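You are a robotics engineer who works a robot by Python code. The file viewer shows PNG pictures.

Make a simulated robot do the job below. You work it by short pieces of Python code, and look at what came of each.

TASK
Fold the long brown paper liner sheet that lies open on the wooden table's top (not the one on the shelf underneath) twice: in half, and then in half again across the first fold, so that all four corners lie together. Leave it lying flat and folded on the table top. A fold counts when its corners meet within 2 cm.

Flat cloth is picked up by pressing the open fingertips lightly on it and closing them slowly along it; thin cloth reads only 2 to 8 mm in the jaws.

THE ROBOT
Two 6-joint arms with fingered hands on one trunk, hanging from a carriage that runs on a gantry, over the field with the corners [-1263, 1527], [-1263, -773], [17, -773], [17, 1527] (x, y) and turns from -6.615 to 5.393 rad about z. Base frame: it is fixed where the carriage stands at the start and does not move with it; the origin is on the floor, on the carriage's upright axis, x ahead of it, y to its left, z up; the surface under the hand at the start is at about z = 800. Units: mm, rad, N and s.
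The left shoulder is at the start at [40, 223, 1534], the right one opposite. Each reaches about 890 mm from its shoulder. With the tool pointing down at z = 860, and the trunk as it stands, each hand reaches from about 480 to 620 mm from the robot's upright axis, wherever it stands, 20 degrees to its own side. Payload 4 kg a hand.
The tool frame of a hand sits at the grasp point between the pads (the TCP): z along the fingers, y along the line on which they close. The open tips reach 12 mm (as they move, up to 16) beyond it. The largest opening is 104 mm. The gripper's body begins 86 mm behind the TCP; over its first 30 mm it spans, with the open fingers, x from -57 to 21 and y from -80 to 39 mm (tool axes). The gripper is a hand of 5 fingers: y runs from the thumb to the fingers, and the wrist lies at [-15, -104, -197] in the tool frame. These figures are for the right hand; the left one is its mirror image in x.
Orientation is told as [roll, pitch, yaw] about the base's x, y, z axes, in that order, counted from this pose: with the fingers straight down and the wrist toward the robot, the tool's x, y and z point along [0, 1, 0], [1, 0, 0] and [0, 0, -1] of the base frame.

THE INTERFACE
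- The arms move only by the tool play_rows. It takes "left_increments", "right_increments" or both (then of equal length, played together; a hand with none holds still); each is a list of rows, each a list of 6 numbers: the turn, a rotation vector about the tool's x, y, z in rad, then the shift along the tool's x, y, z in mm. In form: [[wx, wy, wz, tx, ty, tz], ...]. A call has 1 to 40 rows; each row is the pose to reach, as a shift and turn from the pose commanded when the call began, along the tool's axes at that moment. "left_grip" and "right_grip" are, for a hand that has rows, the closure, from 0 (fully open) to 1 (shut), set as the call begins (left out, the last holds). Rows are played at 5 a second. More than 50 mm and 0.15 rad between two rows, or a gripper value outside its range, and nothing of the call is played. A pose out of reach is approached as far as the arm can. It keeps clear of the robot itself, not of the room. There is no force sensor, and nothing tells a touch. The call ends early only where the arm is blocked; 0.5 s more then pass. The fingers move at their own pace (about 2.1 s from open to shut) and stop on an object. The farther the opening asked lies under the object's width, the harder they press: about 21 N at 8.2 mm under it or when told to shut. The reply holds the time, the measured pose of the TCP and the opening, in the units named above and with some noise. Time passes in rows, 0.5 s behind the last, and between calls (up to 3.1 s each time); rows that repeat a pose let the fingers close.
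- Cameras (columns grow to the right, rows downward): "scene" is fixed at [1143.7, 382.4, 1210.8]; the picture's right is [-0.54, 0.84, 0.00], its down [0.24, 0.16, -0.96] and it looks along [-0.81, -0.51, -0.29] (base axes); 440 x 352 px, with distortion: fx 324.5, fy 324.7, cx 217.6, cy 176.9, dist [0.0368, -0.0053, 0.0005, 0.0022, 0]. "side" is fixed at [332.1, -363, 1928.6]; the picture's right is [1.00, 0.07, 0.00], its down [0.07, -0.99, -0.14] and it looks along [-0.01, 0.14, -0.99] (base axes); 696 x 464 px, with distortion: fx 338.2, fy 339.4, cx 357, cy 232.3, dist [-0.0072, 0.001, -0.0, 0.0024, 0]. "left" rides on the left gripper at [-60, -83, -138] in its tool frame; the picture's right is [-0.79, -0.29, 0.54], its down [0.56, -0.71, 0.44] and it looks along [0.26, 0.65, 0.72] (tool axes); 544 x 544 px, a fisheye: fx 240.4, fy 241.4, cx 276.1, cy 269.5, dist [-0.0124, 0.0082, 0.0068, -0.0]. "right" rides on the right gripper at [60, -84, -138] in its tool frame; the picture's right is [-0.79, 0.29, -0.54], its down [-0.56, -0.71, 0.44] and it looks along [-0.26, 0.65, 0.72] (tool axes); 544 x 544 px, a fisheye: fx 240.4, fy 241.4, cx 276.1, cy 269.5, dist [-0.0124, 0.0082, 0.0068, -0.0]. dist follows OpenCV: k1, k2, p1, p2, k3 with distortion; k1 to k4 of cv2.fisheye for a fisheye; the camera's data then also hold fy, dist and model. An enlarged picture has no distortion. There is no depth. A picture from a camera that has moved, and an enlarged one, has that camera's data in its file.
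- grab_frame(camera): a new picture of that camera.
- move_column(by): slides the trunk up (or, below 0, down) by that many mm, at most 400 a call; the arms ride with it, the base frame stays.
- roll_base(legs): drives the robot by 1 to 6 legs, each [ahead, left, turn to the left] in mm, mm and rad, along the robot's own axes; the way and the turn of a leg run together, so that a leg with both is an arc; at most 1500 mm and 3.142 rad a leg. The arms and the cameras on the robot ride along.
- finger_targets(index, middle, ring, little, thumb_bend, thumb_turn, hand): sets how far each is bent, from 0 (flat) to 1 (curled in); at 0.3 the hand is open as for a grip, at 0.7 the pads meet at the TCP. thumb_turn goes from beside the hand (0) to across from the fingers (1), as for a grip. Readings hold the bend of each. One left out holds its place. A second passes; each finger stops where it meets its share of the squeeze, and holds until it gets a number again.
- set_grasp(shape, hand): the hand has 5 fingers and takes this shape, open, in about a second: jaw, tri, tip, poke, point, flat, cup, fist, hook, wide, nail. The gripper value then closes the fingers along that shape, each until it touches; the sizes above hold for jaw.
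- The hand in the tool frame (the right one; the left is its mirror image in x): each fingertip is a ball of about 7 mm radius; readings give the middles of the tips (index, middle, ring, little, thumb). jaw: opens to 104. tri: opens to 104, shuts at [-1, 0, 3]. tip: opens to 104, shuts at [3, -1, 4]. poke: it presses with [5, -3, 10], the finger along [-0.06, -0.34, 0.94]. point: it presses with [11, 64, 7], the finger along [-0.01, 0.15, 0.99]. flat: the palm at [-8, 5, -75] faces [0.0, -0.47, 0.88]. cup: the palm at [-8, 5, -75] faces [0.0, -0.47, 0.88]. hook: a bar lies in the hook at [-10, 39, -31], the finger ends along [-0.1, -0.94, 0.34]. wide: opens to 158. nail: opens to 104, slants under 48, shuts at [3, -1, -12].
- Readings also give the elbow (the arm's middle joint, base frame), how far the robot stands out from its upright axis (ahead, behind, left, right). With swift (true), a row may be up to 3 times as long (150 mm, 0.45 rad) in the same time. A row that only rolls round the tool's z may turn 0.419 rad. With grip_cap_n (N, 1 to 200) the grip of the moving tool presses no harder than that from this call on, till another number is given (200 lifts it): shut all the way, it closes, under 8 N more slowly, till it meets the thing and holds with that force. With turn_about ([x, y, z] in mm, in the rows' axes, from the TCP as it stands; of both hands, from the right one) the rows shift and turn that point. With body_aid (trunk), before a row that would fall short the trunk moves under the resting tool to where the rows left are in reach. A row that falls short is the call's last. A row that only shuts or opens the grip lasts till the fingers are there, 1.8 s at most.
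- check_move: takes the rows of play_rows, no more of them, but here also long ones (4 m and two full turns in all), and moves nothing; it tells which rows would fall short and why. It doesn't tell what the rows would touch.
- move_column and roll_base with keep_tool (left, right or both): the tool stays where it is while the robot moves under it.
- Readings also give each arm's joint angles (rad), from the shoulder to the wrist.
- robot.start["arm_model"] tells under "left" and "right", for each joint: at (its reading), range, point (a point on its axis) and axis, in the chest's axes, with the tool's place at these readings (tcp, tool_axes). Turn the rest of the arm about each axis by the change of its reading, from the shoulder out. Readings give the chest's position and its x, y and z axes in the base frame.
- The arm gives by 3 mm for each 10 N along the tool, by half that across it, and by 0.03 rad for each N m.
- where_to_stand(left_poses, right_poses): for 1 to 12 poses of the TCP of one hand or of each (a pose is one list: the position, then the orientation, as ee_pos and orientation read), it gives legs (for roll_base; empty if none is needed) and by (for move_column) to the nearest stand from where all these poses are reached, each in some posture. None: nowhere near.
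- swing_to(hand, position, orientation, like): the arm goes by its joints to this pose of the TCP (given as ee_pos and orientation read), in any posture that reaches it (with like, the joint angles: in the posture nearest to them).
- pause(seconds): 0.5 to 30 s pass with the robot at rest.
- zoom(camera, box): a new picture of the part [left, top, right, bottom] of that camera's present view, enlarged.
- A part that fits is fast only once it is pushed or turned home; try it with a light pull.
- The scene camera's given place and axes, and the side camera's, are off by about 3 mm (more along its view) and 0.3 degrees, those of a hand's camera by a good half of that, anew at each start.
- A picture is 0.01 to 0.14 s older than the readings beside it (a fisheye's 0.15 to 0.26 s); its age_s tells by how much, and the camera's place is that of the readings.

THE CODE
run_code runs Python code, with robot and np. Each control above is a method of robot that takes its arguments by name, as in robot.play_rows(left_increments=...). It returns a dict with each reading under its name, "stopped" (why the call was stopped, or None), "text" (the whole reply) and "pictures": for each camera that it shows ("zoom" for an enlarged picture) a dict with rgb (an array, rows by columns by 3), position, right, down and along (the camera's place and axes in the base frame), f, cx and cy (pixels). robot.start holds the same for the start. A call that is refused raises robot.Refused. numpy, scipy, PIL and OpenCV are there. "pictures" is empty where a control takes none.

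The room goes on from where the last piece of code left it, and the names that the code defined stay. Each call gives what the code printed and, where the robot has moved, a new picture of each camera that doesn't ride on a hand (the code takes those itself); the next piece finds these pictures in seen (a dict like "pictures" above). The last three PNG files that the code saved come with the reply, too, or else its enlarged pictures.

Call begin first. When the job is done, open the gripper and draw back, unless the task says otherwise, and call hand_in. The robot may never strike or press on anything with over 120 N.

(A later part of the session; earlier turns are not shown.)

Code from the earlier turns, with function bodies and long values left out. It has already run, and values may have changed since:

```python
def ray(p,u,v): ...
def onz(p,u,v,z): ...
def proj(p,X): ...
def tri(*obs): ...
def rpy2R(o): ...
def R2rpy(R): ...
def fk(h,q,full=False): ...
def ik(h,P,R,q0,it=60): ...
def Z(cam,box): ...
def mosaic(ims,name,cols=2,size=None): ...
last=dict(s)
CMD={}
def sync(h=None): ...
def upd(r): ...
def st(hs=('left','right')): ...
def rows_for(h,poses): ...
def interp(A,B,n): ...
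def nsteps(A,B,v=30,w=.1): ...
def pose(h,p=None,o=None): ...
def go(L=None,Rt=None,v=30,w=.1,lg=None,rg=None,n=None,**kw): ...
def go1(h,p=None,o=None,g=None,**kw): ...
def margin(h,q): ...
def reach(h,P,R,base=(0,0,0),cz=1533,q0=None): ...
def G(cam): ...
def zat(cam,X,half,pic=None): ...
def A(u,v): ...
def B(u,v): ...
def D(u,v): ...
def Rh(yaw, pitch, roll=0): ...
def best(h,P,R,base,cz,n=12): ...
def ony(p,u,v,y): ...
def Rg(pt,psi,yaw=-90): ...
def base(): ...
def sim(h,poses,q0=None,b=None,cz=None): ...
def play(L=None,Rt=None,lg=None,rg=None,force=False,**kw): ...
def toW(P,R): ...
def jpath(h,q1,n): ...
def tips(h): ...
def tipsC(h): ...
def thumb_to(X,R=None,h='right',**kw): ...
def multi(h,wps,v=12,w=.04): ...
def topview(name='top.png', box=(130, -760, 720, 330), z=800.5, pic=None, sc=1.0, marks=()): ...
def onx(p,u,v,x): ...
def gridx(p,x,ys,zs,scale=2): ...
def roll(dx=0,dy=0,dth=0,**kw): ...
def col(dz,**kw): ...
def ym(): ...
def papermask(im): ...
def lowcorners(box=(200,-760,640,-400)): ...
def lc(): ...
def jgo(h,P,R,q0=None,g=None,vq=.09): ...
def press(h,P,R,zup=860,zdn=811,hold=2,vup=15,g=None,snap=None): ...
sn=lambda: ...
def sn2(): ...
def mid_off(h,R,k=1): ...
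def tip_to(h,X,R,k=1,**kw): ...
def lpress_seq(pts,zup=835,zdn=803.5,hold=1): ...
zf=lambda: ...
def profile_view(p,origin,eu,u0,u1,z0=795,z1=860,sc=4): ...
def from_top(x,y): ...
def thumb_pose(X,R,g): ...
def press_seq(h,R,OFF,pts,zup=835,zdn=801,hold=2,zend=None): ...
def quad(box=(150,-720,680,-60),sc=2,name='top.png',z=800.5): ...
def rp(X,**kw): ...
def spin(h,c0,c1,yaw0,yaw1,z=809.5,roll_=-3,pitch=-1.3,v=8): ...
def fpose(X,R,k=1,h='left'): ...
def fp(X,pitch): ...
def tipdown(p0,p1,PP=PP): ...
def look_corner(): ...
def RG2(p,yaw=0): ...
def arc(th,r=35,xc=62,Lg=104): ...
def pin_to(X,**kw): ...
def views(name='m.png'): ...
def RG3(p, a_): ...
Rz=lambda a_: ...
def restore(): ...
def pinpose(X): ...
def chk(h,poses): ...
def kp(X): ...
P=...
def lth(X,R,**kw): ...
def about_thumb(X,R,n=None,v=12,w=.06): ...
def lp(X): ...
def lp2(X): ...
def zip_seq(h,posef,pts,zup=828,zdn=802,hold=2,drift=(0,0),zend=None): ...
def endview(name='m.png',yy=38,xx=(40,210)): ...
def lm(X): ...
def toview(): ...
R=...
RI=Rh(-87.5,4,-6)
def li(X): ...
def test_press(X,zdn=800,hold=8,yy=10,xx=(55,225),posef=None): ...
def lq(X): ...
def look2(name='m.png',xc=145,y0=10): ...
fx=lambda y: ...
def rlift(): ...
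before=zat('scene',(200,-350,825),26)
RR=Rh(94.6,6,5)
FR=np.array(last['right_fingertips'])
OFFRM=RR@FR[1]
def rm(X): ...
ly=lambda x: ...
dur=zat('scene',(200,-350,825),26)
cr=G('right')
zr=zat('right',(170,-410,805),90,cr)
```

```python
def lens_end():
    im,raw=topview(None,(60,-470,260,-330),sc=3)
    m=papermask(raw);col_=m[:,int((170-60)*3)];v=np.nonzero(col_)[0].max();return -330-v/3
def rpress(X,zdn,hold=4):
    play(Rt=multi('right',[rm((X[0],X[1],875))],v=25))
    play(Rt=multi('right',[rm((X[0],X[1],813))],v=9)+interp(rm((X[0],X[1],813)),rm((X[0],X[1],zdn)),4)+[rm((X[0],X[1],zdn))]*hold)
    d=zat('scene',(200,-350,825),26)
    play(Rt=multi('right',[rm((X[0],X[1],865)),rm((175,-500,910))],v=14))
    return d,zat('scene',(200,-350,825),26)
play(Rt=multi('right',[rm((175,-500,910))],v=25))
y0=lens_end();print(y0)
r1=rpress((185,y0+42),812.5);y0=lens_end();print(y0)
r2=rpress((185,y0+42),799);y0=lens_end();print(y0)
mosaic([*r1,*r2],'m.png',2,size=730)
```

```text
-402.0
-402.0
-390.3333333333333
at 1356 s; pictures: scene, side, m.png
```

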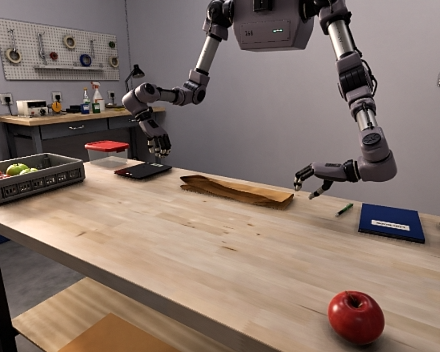

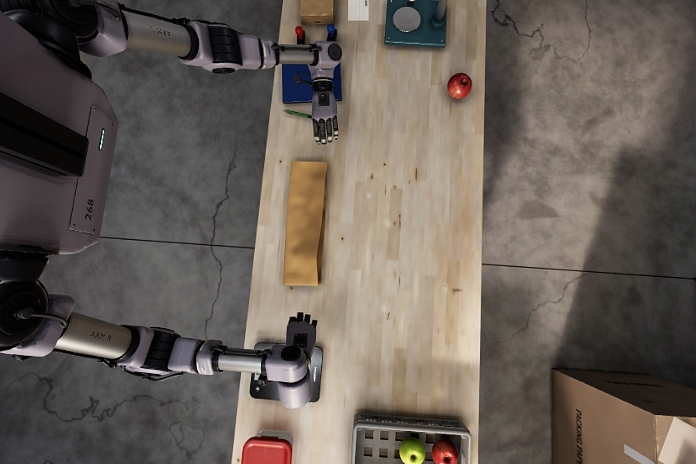

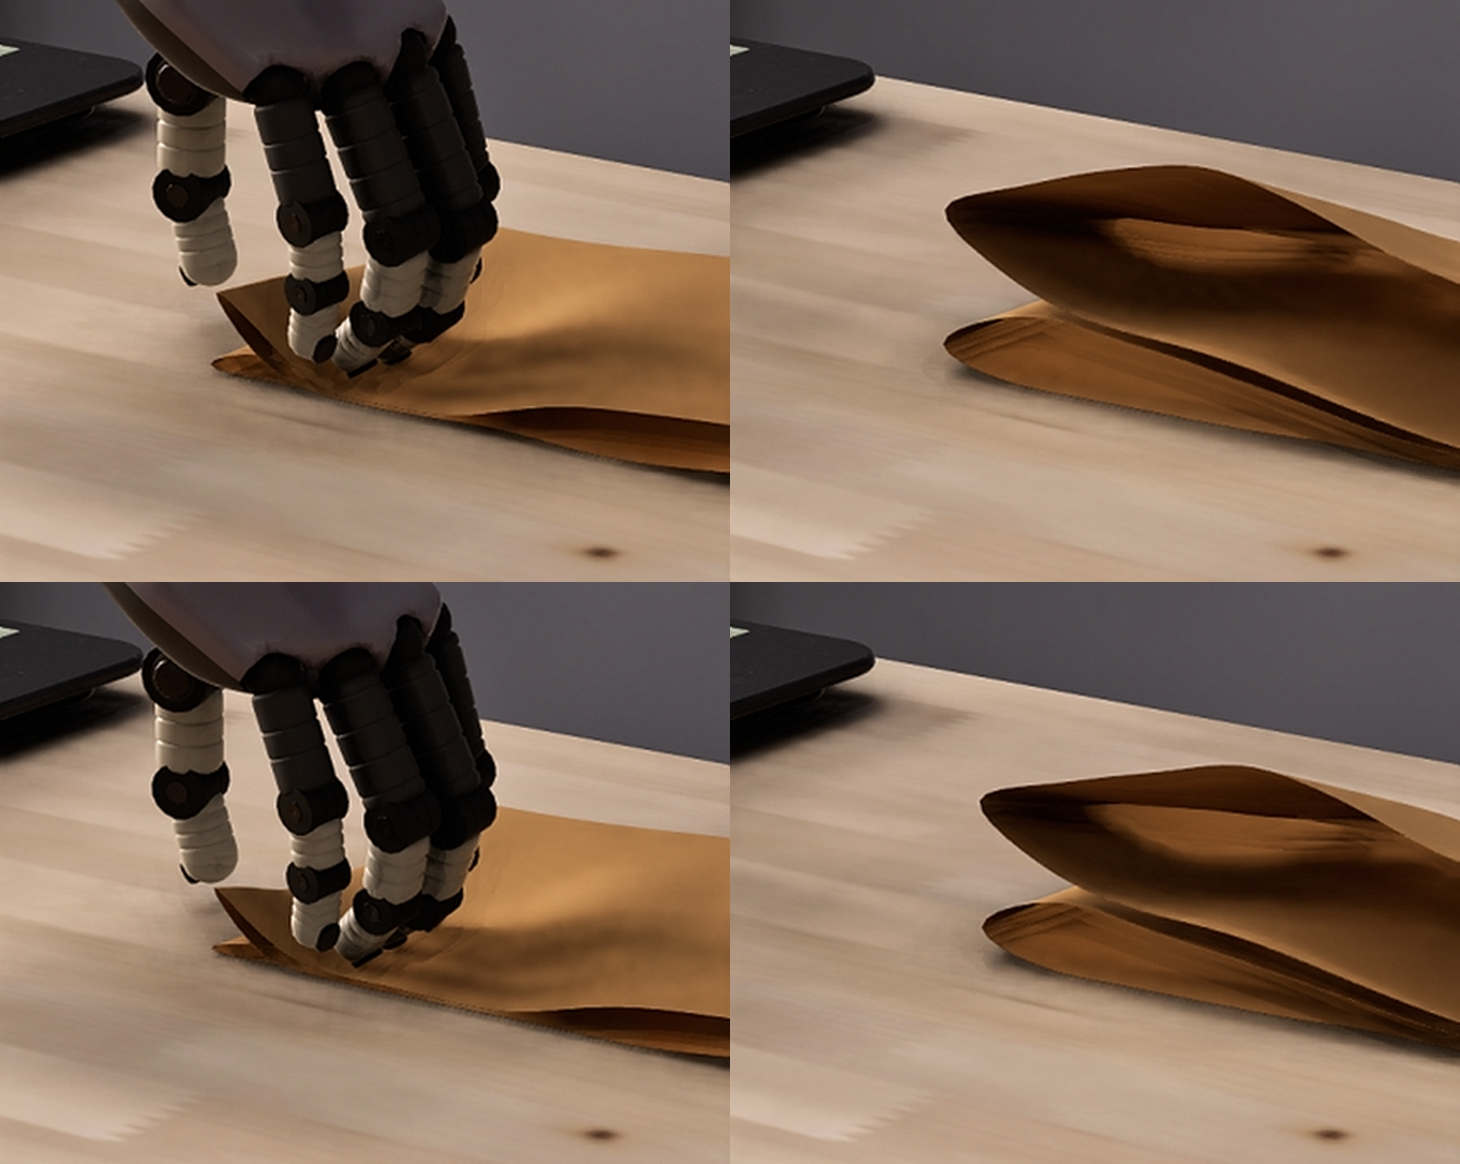

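```python
play(L=multi('left',[((170,60,930),Rh(-60,-10,0)),((150,0,930),Rh(3,0,-2))],v=25,w=.12))
upd(robot.set_grasp(shape='wide',hand='left'))
WT={}
for g in (0,.15,.3,.45,.6,.75):
    P,R=CMD['left'];play(L=[(P,R)]*3,lg=g);WT[g]=np.array(last['left_fingertips']);print(g,WT[g].round(0).tolist(),last['left_gripper_width'])
play(L=[(P,R)]*6,lg=0)
go1('left',P+[0,130,20],R,v=30)
im,_=topview('top.png',(-20,-460,280,80),sc=2.5);st()
```

```text
Traceback (most recent call last):
  File "code144", line 1, in <module>
    play(L=multi('left',[((170,60,930),Rh(-60,-10,0)),((150,0,930),Rh(3,0,-2))],v=25,w=.12))
    ~~~~^^^^^^^^^^^^^^^^^^^^^^^^^^^^^^^^^^^^^^^^^^^^^^^^^^^^^^^^^^^^^^^^^^^^^^^^^^^^^^^^^^^^
  File "code21", line 17, in play
    if 'fall short' in t and 'would fall short' in t: raise RuntimeError(t[:500])
                                                      ^^^^^^^^^^^^^^^^^^^^^^^^^^^
RuntimeError: left hand would fall short: row 15 (row 15: the arm would meet the robot's body; short by 4.0 mm and 0.07 rad; the last pose is in reach with the trunk moved by 100.0 mm; with body_aid the robot looks for a place from which the rows are in reach)
left fingertips at the last pose, as now bent (base frame): [[173.0, -7.0, 926.0], [172.0, 10.0, 926.0], [171.0, 28.0, 929.0], [171.0, 48.0, 941.0], [127.0, -2.0, 927.0]]
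at 1356 s; pictures: scene, side
```

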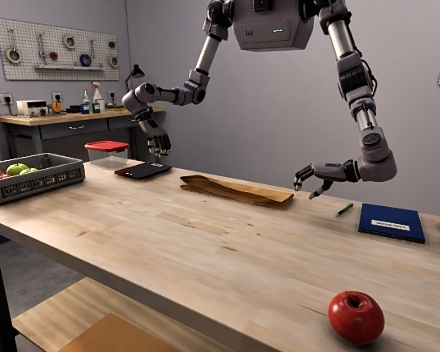

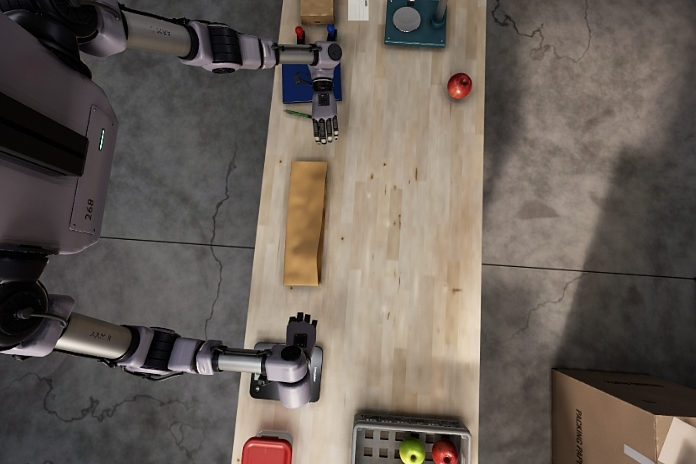

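```python
go1('right',CMD['right'][0]+[20,0,60],CMD['right'][1])
go1('left',(170,60,930),Rh(-60,-10,0),v=25,w=.12)
roll(-70,-45,keep_tool='left');print(base())
go1('left',(150,10,930),Rh(3,0,-2),v=25,w=.12)
upd(robot.set_grasp(shape='wide',hand='left'))
WT={}
for g in (0,.15,.3,.45,.6,.75):
    P,R=CMD['left'];play(L=[(P,R)]*3,lg=g);WT[g]=np.array(last['left_fingertips']);print(g,WT[g].round(0).tolist(),last['left_gripper_width'])
play(L=[(P,R)]*6,lg=0)
go1('left',P+[0,130,20],R,v=30)
im,_=topview('top.png',(-20,-460,280,80),sc=2.5);st()
```

```text
((-276.9, -258.0, 0.011), 1470.6)
0 [[-14.0, 84.0, -17.0], [10.0, 86.0, -16.0], [34.0, 86.0, -20.0], [60.0, 78.0, -41.0], [0.0, -85.0, -15.0]] 157.2
0.15 [[-14.0, 73.0, -7.0], [9.0, 74.0, -6.0], [33.0, 75.0, -10.0], [58.0, 69.0, -29.0], [0.0, -75.0, -5.0]] 135.8
0.3 [[-11.0, 61.0, 2.0], [9.0, 62.0, 2.0], [32.0, 63.0, -1.0], [55.0, 56.0, -17.0], [-0.0, -62.0, 0.0]] 111.3
0.45 [[-10.0, 50.0, 4.0], [10.0, 51.0, 4.0], [30.0, 51.0, 0.0], [53.0, 47.0, -14.0], [-1.0, -50.0, 4.0]] 86.0
0.6 [[-9.0, 37.0, 4.0], [10.0, 39.0, 4.0], [29.0, 39.0, -0.0], [50.0, 38.0, -12.0], [0.0, -39.0, 3.0]] 62.8
0.75 [[-8.0, 26.0, 4.0], [10.0, 26.0, 4.0], [29.0, 27.0, 0.0], [49.0, 28.0, -12.0], [-0.0, -28.0, 2.0]] 39.6
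left [149.  139.8 951. ] [-0.037  0.005  0.055] w 157.5 err [-1.  -0.2  1. ] q [-0.204, 0.447, 0.0, 1.829, 0.361, -0.962, 0.194]
right [ 118.8 -575.3  977.3] [0.09  0.124 1.653] w 52.7 err [-0.5 -0.5  0.3] q [0.131, 0.38, 0.0, 1.728, 0.946, -1.887, -1.384]
at 1378 s; pictures: scene, side, top.png
```

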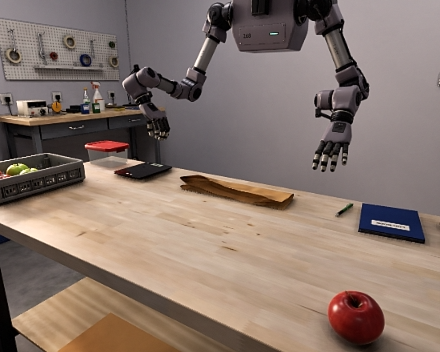

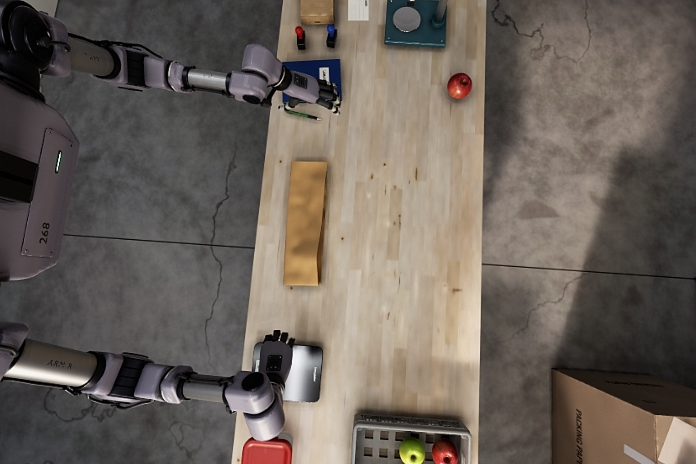

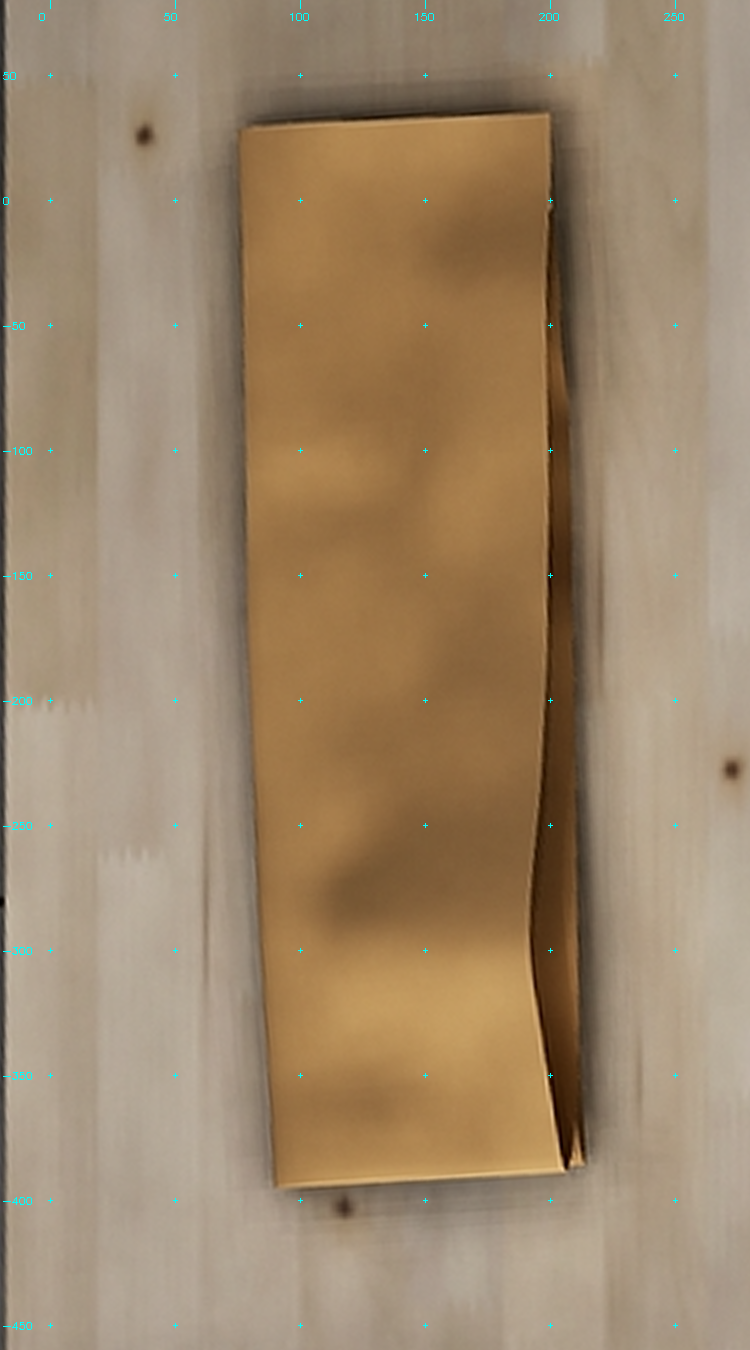

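```python
gs=sorted(WT);RS=Rh(2,-1,-3)
def wt(g): return np.array([[np.interp(g,gs,[WT[k][i,j] for k in gs]) for j in range(3)] for i in range(5)])
def sq(g,xt,yc,zf=815):
    T=wt(g)@RS.T
    return (np.array([xt-T[4,0],yc,zf-T[1,2]]),RS)
YC=-18
play(L=multi('left',[(sq(.12,66,YC)[0]+[0,0,70],RS)],v=25),lg=.12)
play(L=multi('left',[sq(.12,66,YC)],v=10))
print(tips('left').round())
ims=[zat('scene',(140,10,835),28)]
for g,xt in ((.19,69),(.26,72),(.33,73),(.39,73),(.45,73)):
    play(L=[sq(g,xt,YC)]*2,lg=g)
    if g in(.33,): ims.append(zat('scene',(140,10,835),28))
print(tips('left').round())
ims+=[zat('scene',(140,10,835),28),zat('scene',(140,-180,830),65),G('left'),zat('side',(140,-100,830),80)]
mosaic(ims[:4],'m.png',2,size=730);mosaic(ims[4:],'m2.png',2,size=700)
```

```text
[[218. -29. 818.]
 [218.  -7. 816.]
 [217.  17. 819.]
 [210.  43. 837.]
 [ 65. -21. 816.]]
[[171. -29. 815.]
 [169.  -8. 815.]
 [167.  12. 817.]
 [167.  35. 830.]
 [ 79. -22. 812.]]
at 1386 s; pictures: scene, side, m.png, m2.png
```

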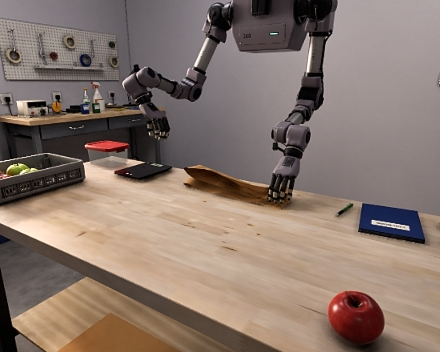

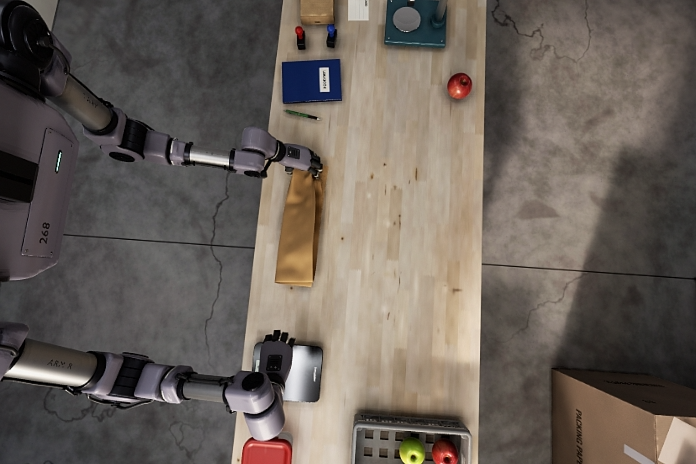

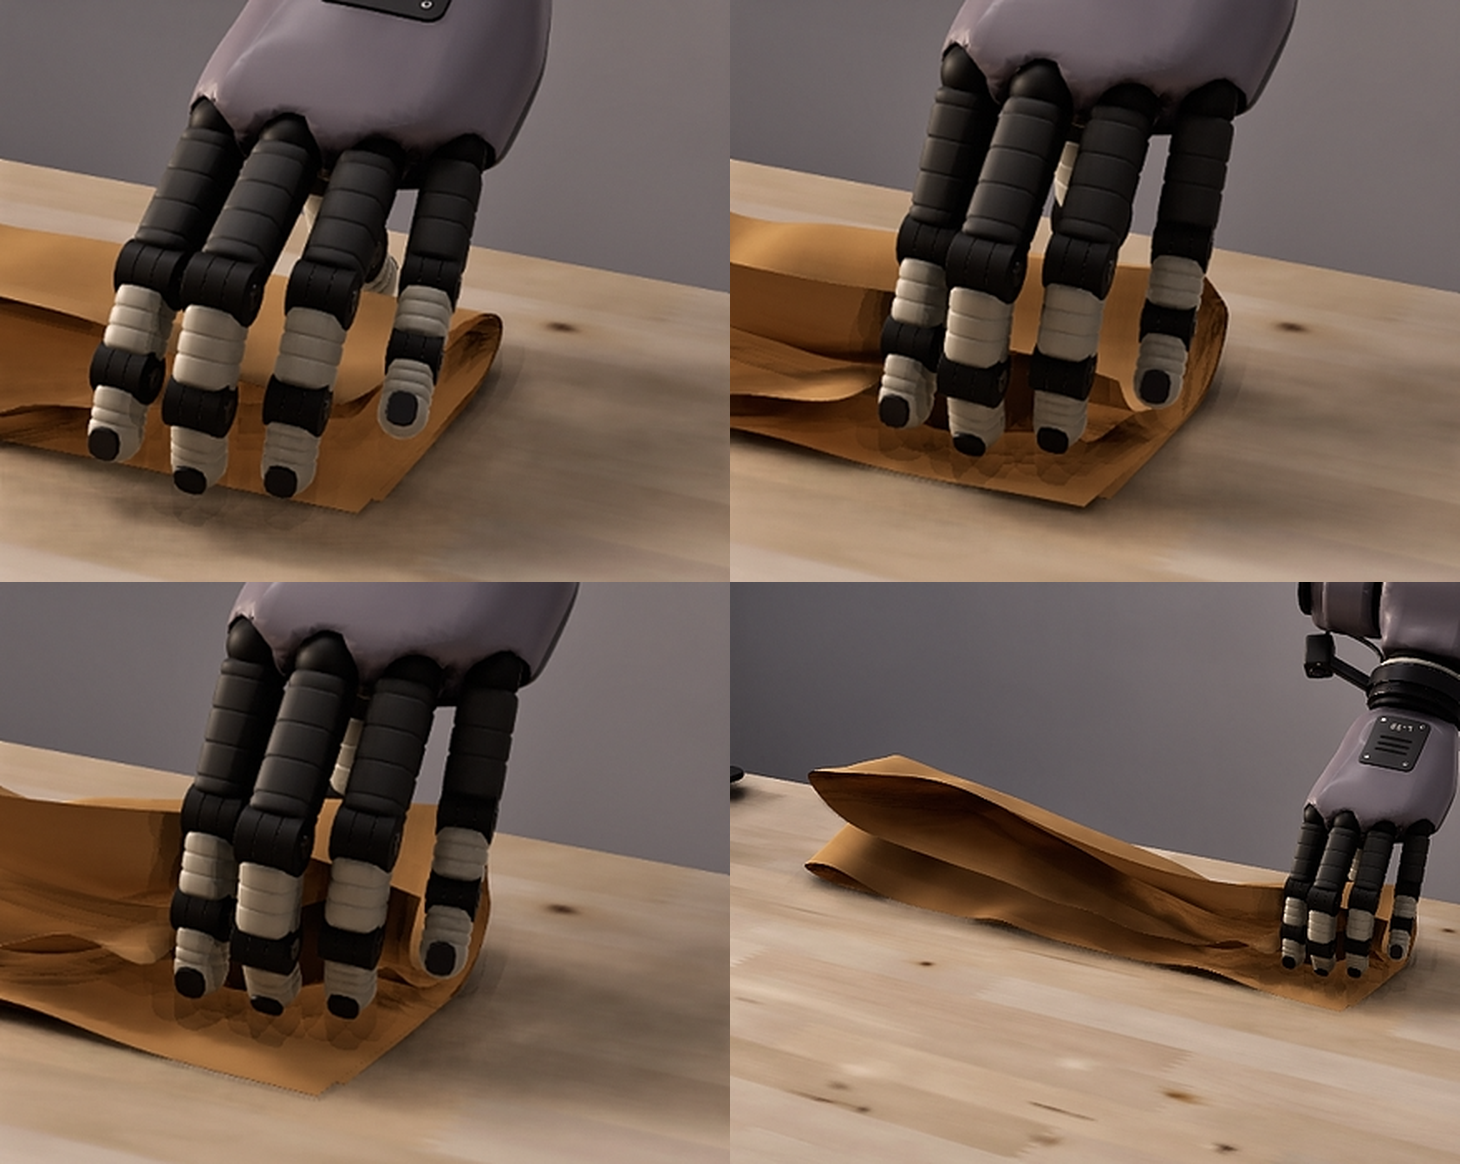

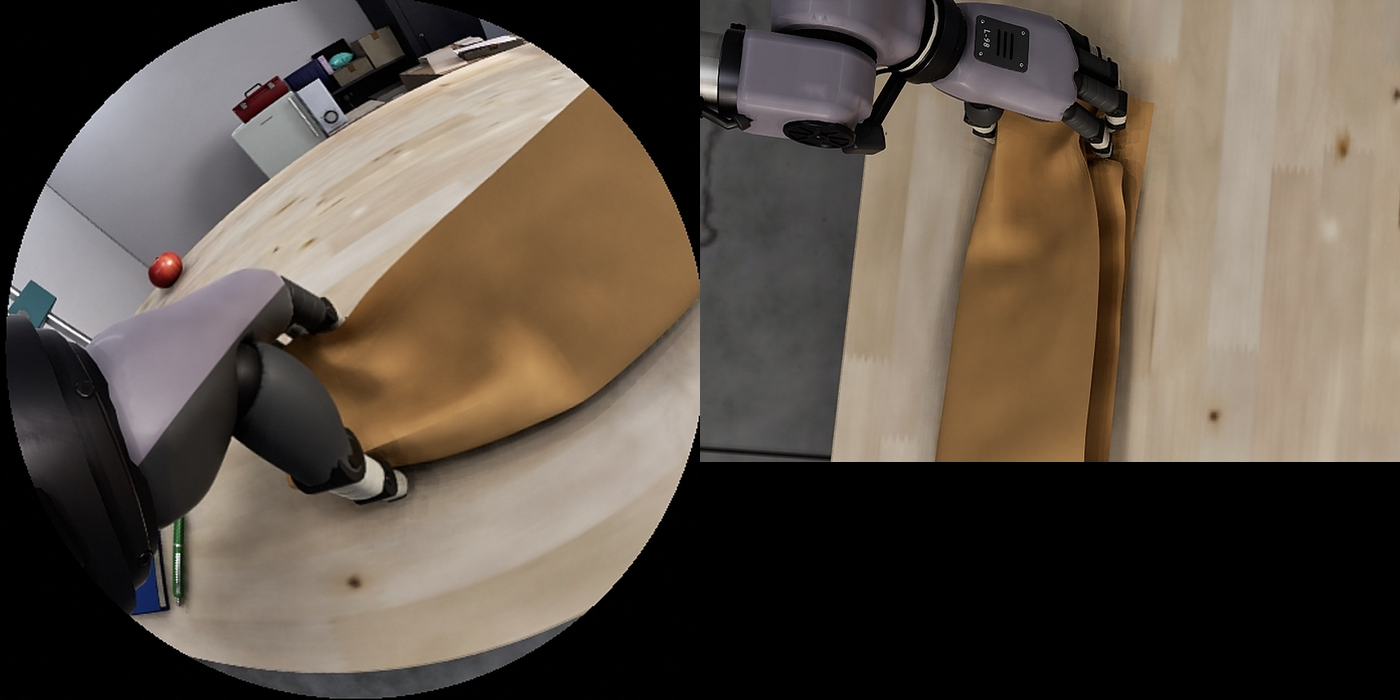

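```python
for g,xt in ((.35,71),(.25,68),(.15,66)):
    P,R=sq(g,xt,YC);play(L=[(P+[0,0,5],R)]*2,lg=g)
go1('left',CMD['left'][0]+[0,0,90],RS,v=20)
go1('left',(170,70,930),Rh(-60,-10,0),v=25,w=.12)
upd(robot.set_grasp(shape='jaw',hand='left'))
go1('left',(170,70,925),Rh(-70,-15,0),g=.72)
roll(60,45,keep_tool='left');print(base())
PV=(np.array((180,100,872.)),Rh(-84,-33,0))
toview();endview(yy=22,xx=(55,225))
im,_=topview('top.png',(-20,-460,280,80),sc=2.5)
```

```text
((-215.8, -211.8, 0.01), 1470.7)
[102.3 237.2 944.1] [[174.  78. 883.]
 [191.  80. 883.]
 [208.  84. 886.]
 [229.  91. 897.]
 [178. 115. 860.]]
at 1400 s; pictures: scene, side, m.png, top.png
```

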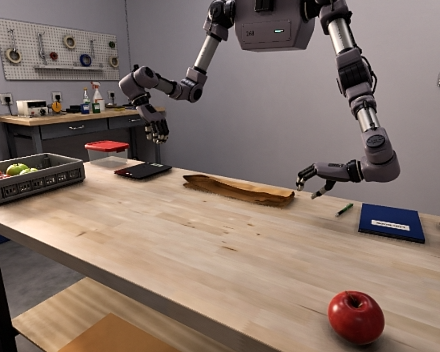

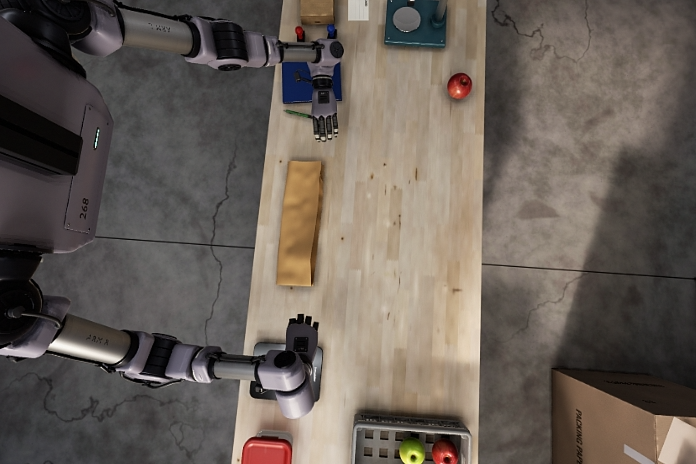

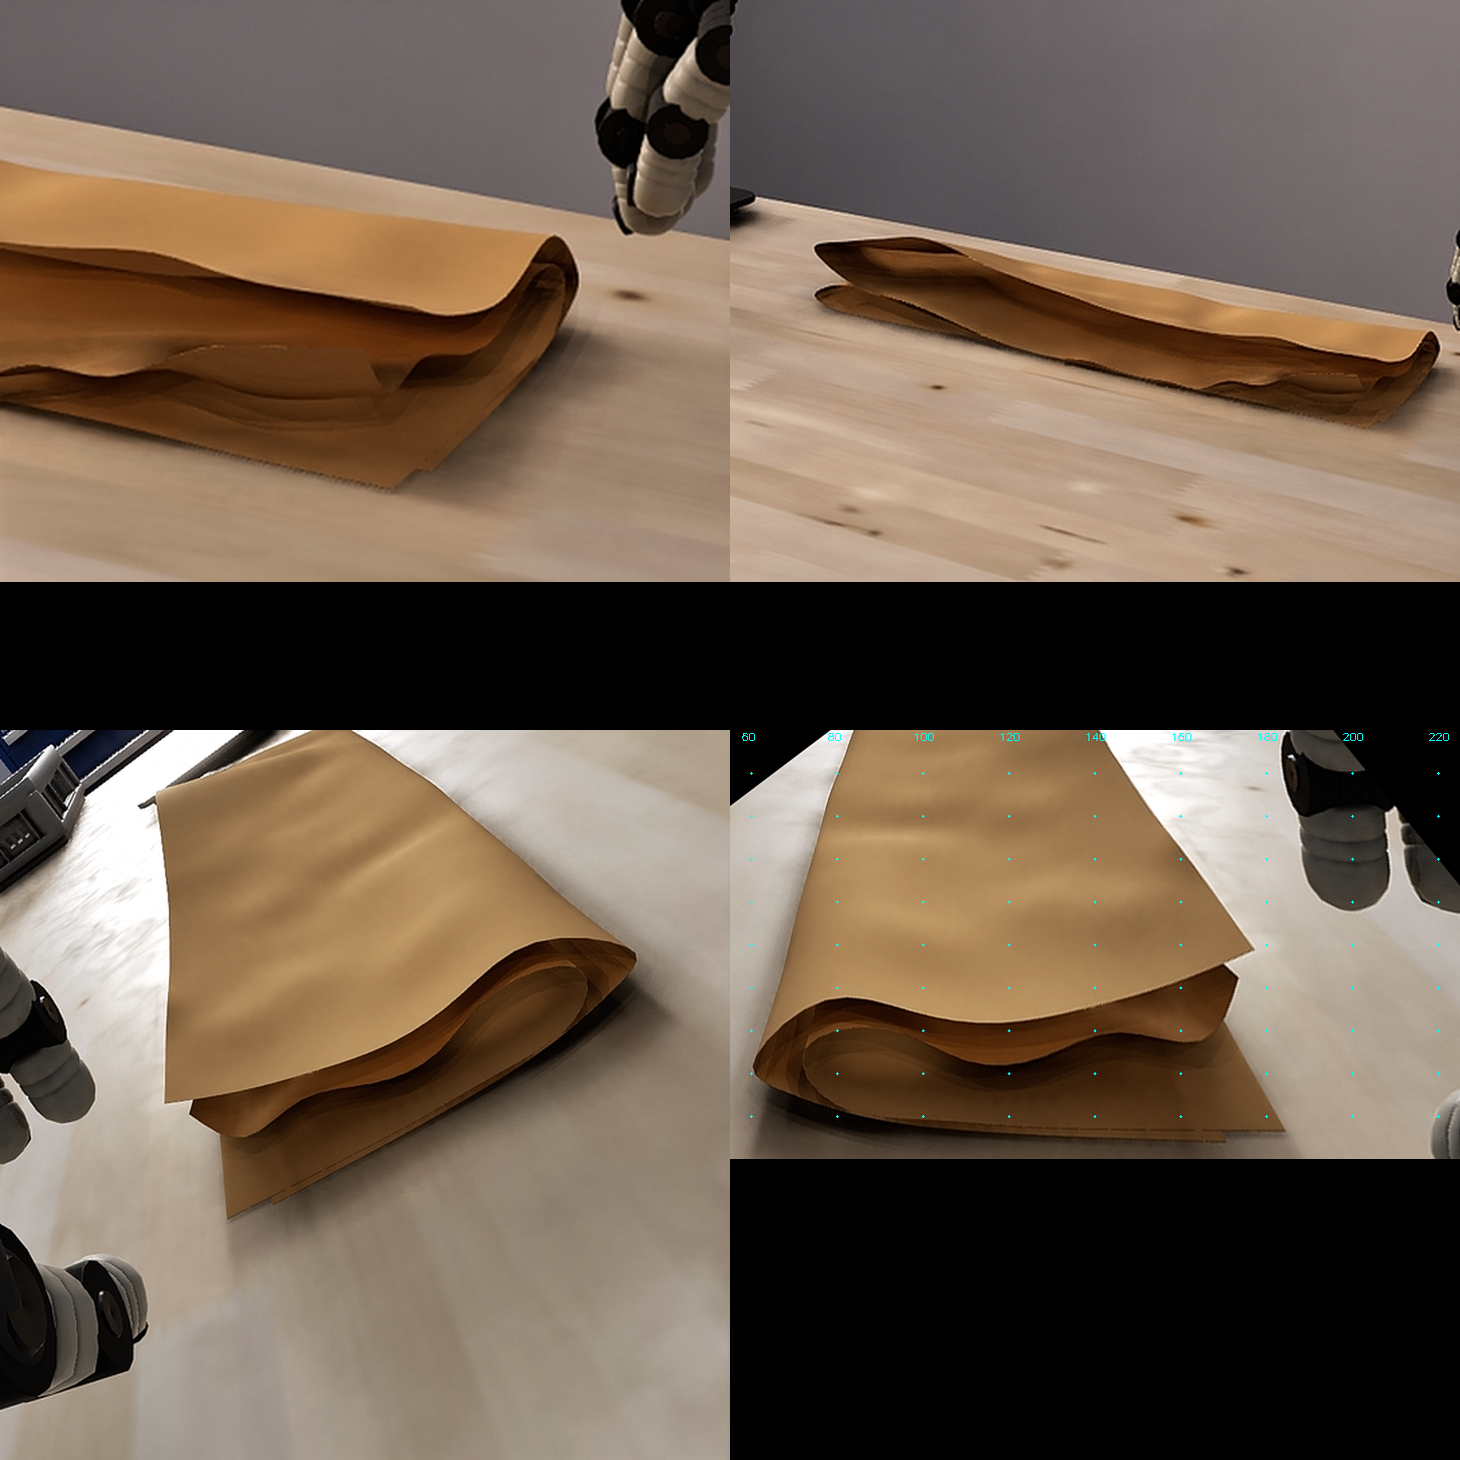

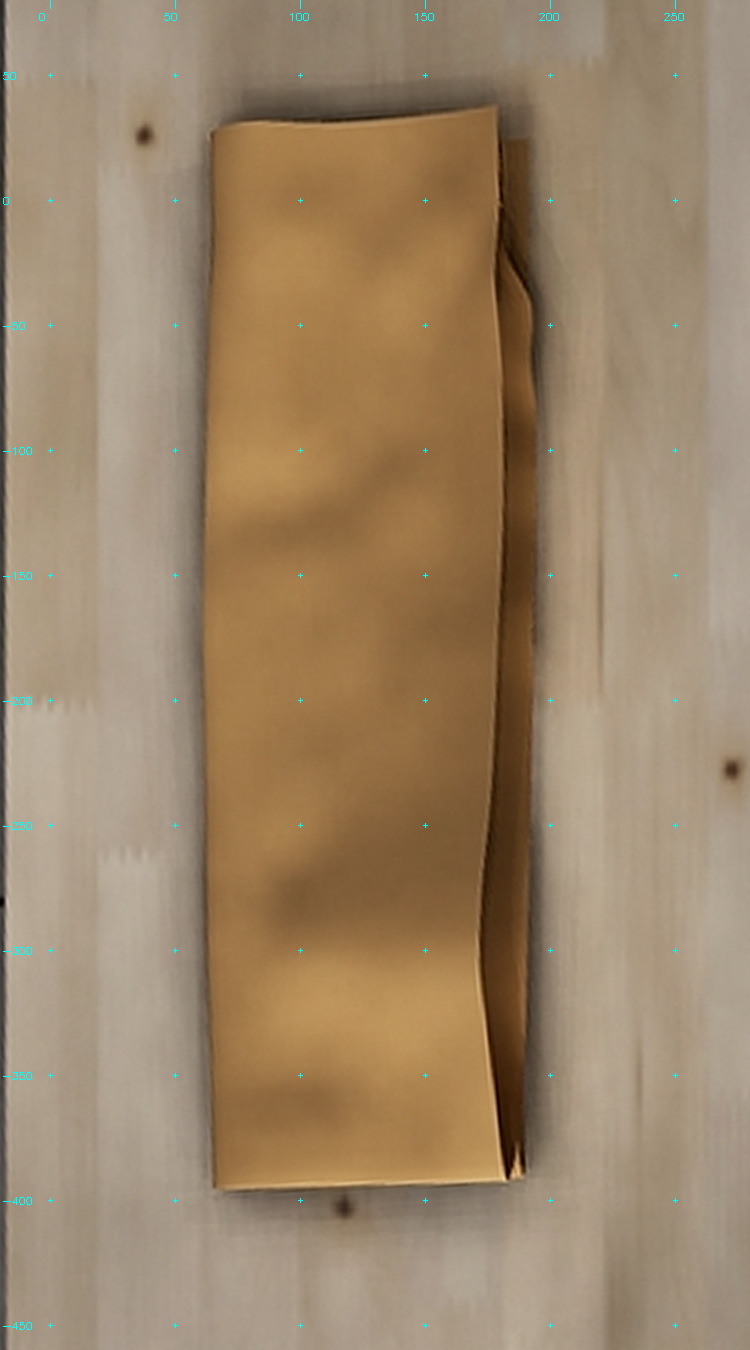

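```python
FL=np.array(last['left_fingertips']);OFFI=RI@FL[1]
play(L=multi('left',[li((140,14,870))],v=25,w=.12))
zip_seq('left',li,[(146,14),(158,14),(160,-4),(162,-24)],zup=850,zdn=802,hold=2,zend=865,drift=(5,0))
toview();endview(yy=20,xx=(45,215))
im,_=topview('top.png',(-20,-460,280,80),sc=2.5)
```

```text
[103.8 237.8 943. ] [[174.  78. 881.]
 [191.  80. 881.]
 [208.  83. 884.]
 [228.  92. 895.]
 [177. 116. 858.]]
at 1418 s; pictures: scene, side, m.png, top.png
```

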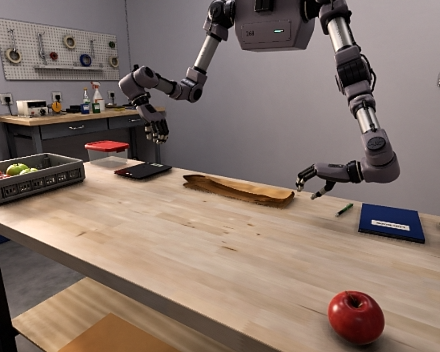

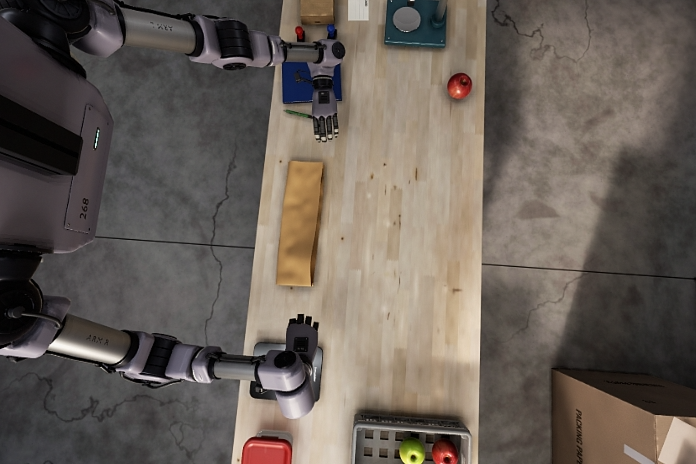

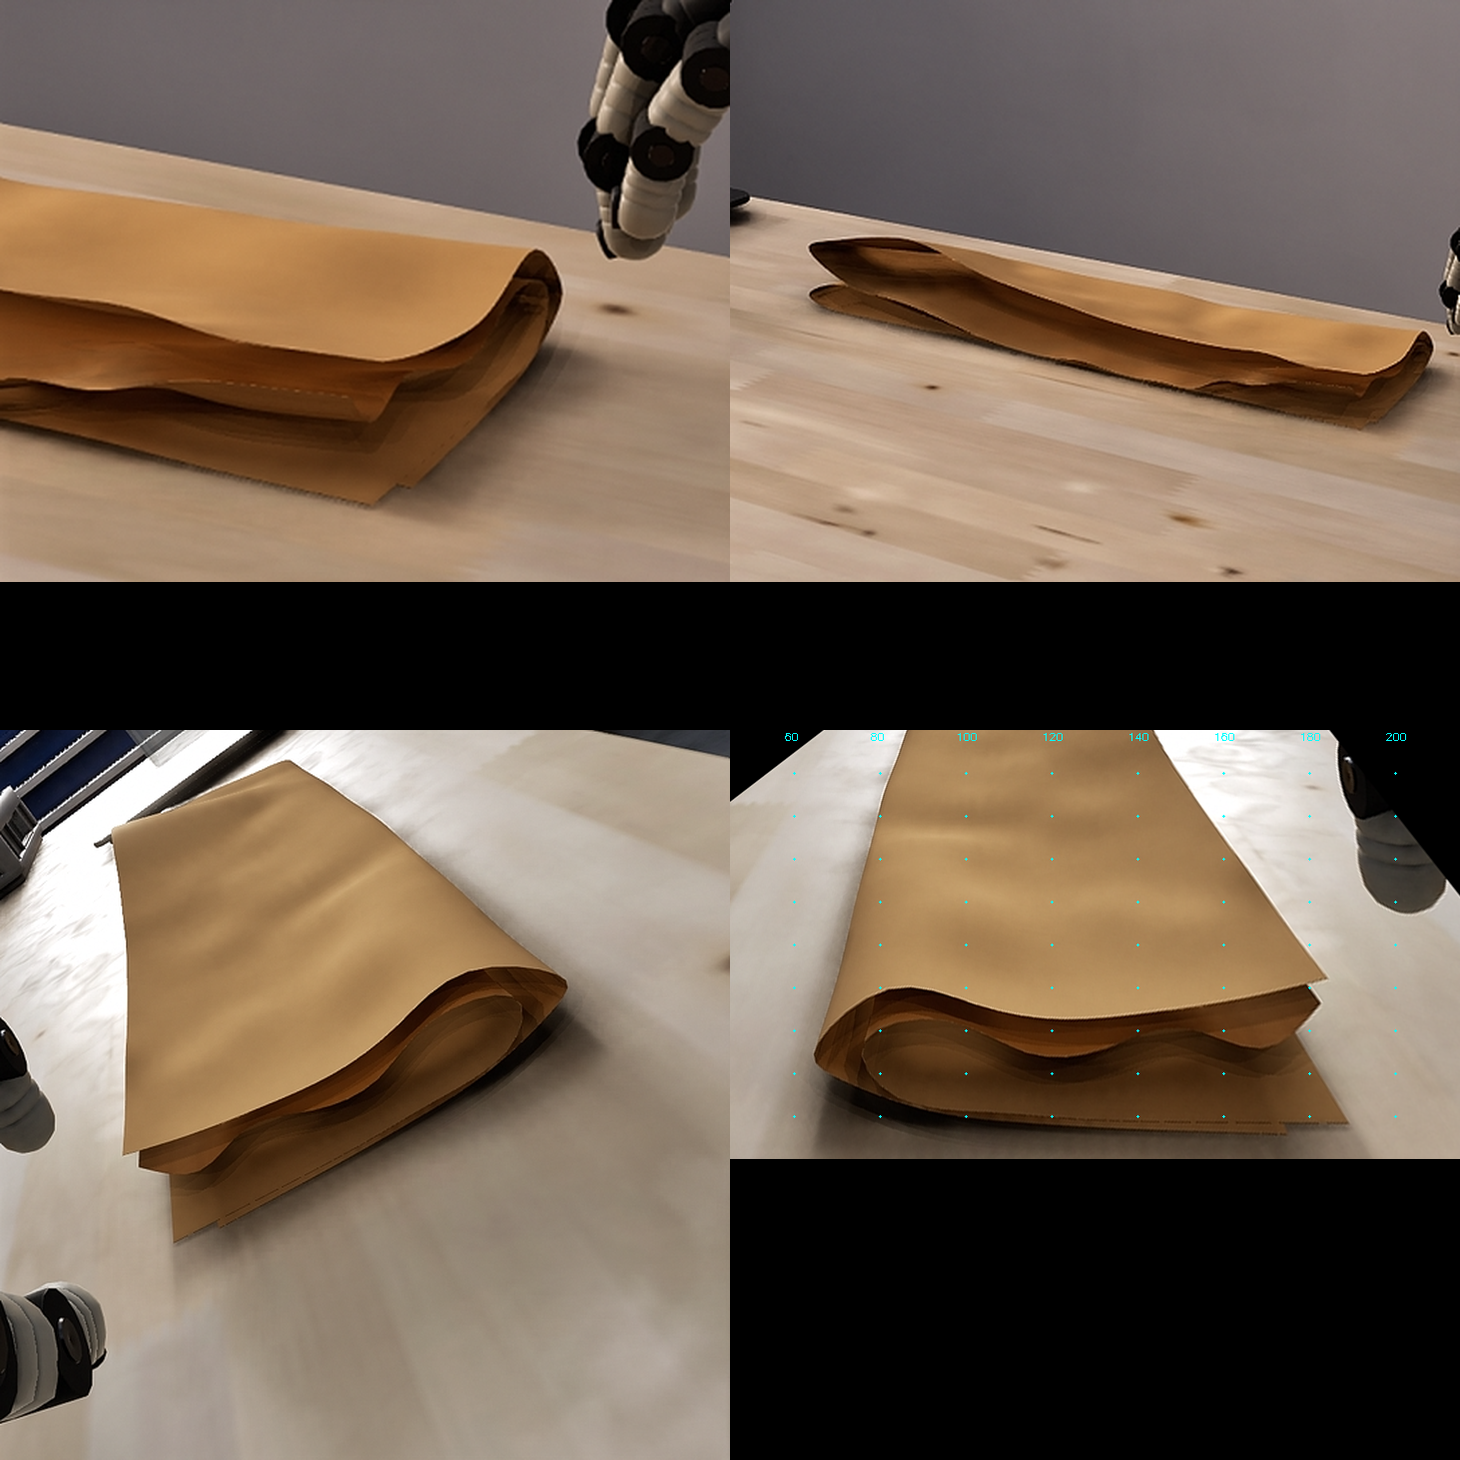

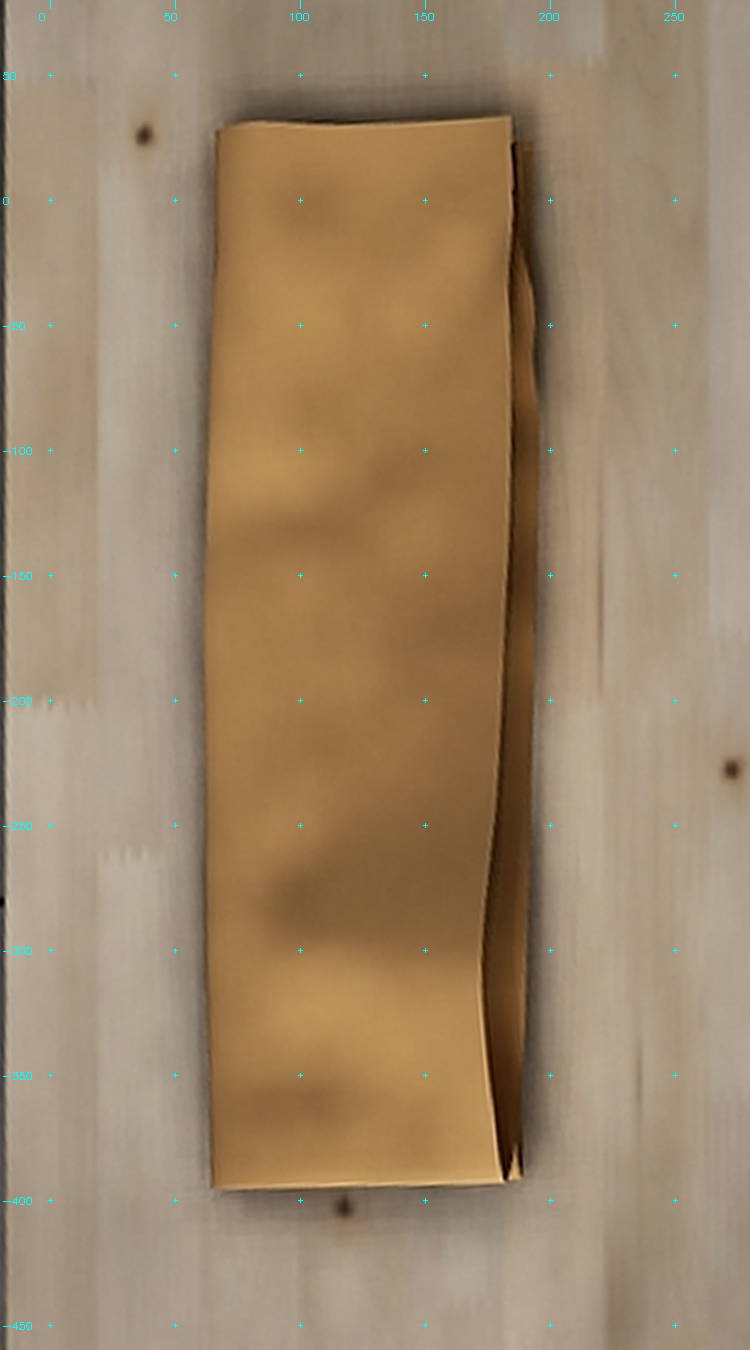

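```python
play(L=multi('left',[li((95,-40,870))],v=25,w=.12))
try:
    print(chk('left',[li((92,-80,840)),li((92,-80,801))])[:150])
except Exception as e: print(e)
zip_seq('left',li,[(93,-45),(93,-25),(93,-5),(93,13)],zup=845,zdn=802,hold=2,zend=865)
toview();endview(yy=20,xx=(45,215))
im,_=topview('top.png',(-20,-460,280,80),sc=2.5)
```

```text
every row is in reach
left fingertips at the last pose, as now bent (base frame): [[75.0, -82.0, 803.0], [92.0, -81.0, 802.0], [110.0, -81.0, 803.0], 
[104.9 237.5 943.8] [[176.  79. 882.]
 [193.  80. 882.]
 [211.  85. 886.]
 [231.  92. 896.]
 [180. 116. 859.]]
at 1437 s; pictures: scene, side, m.png, top.png
```

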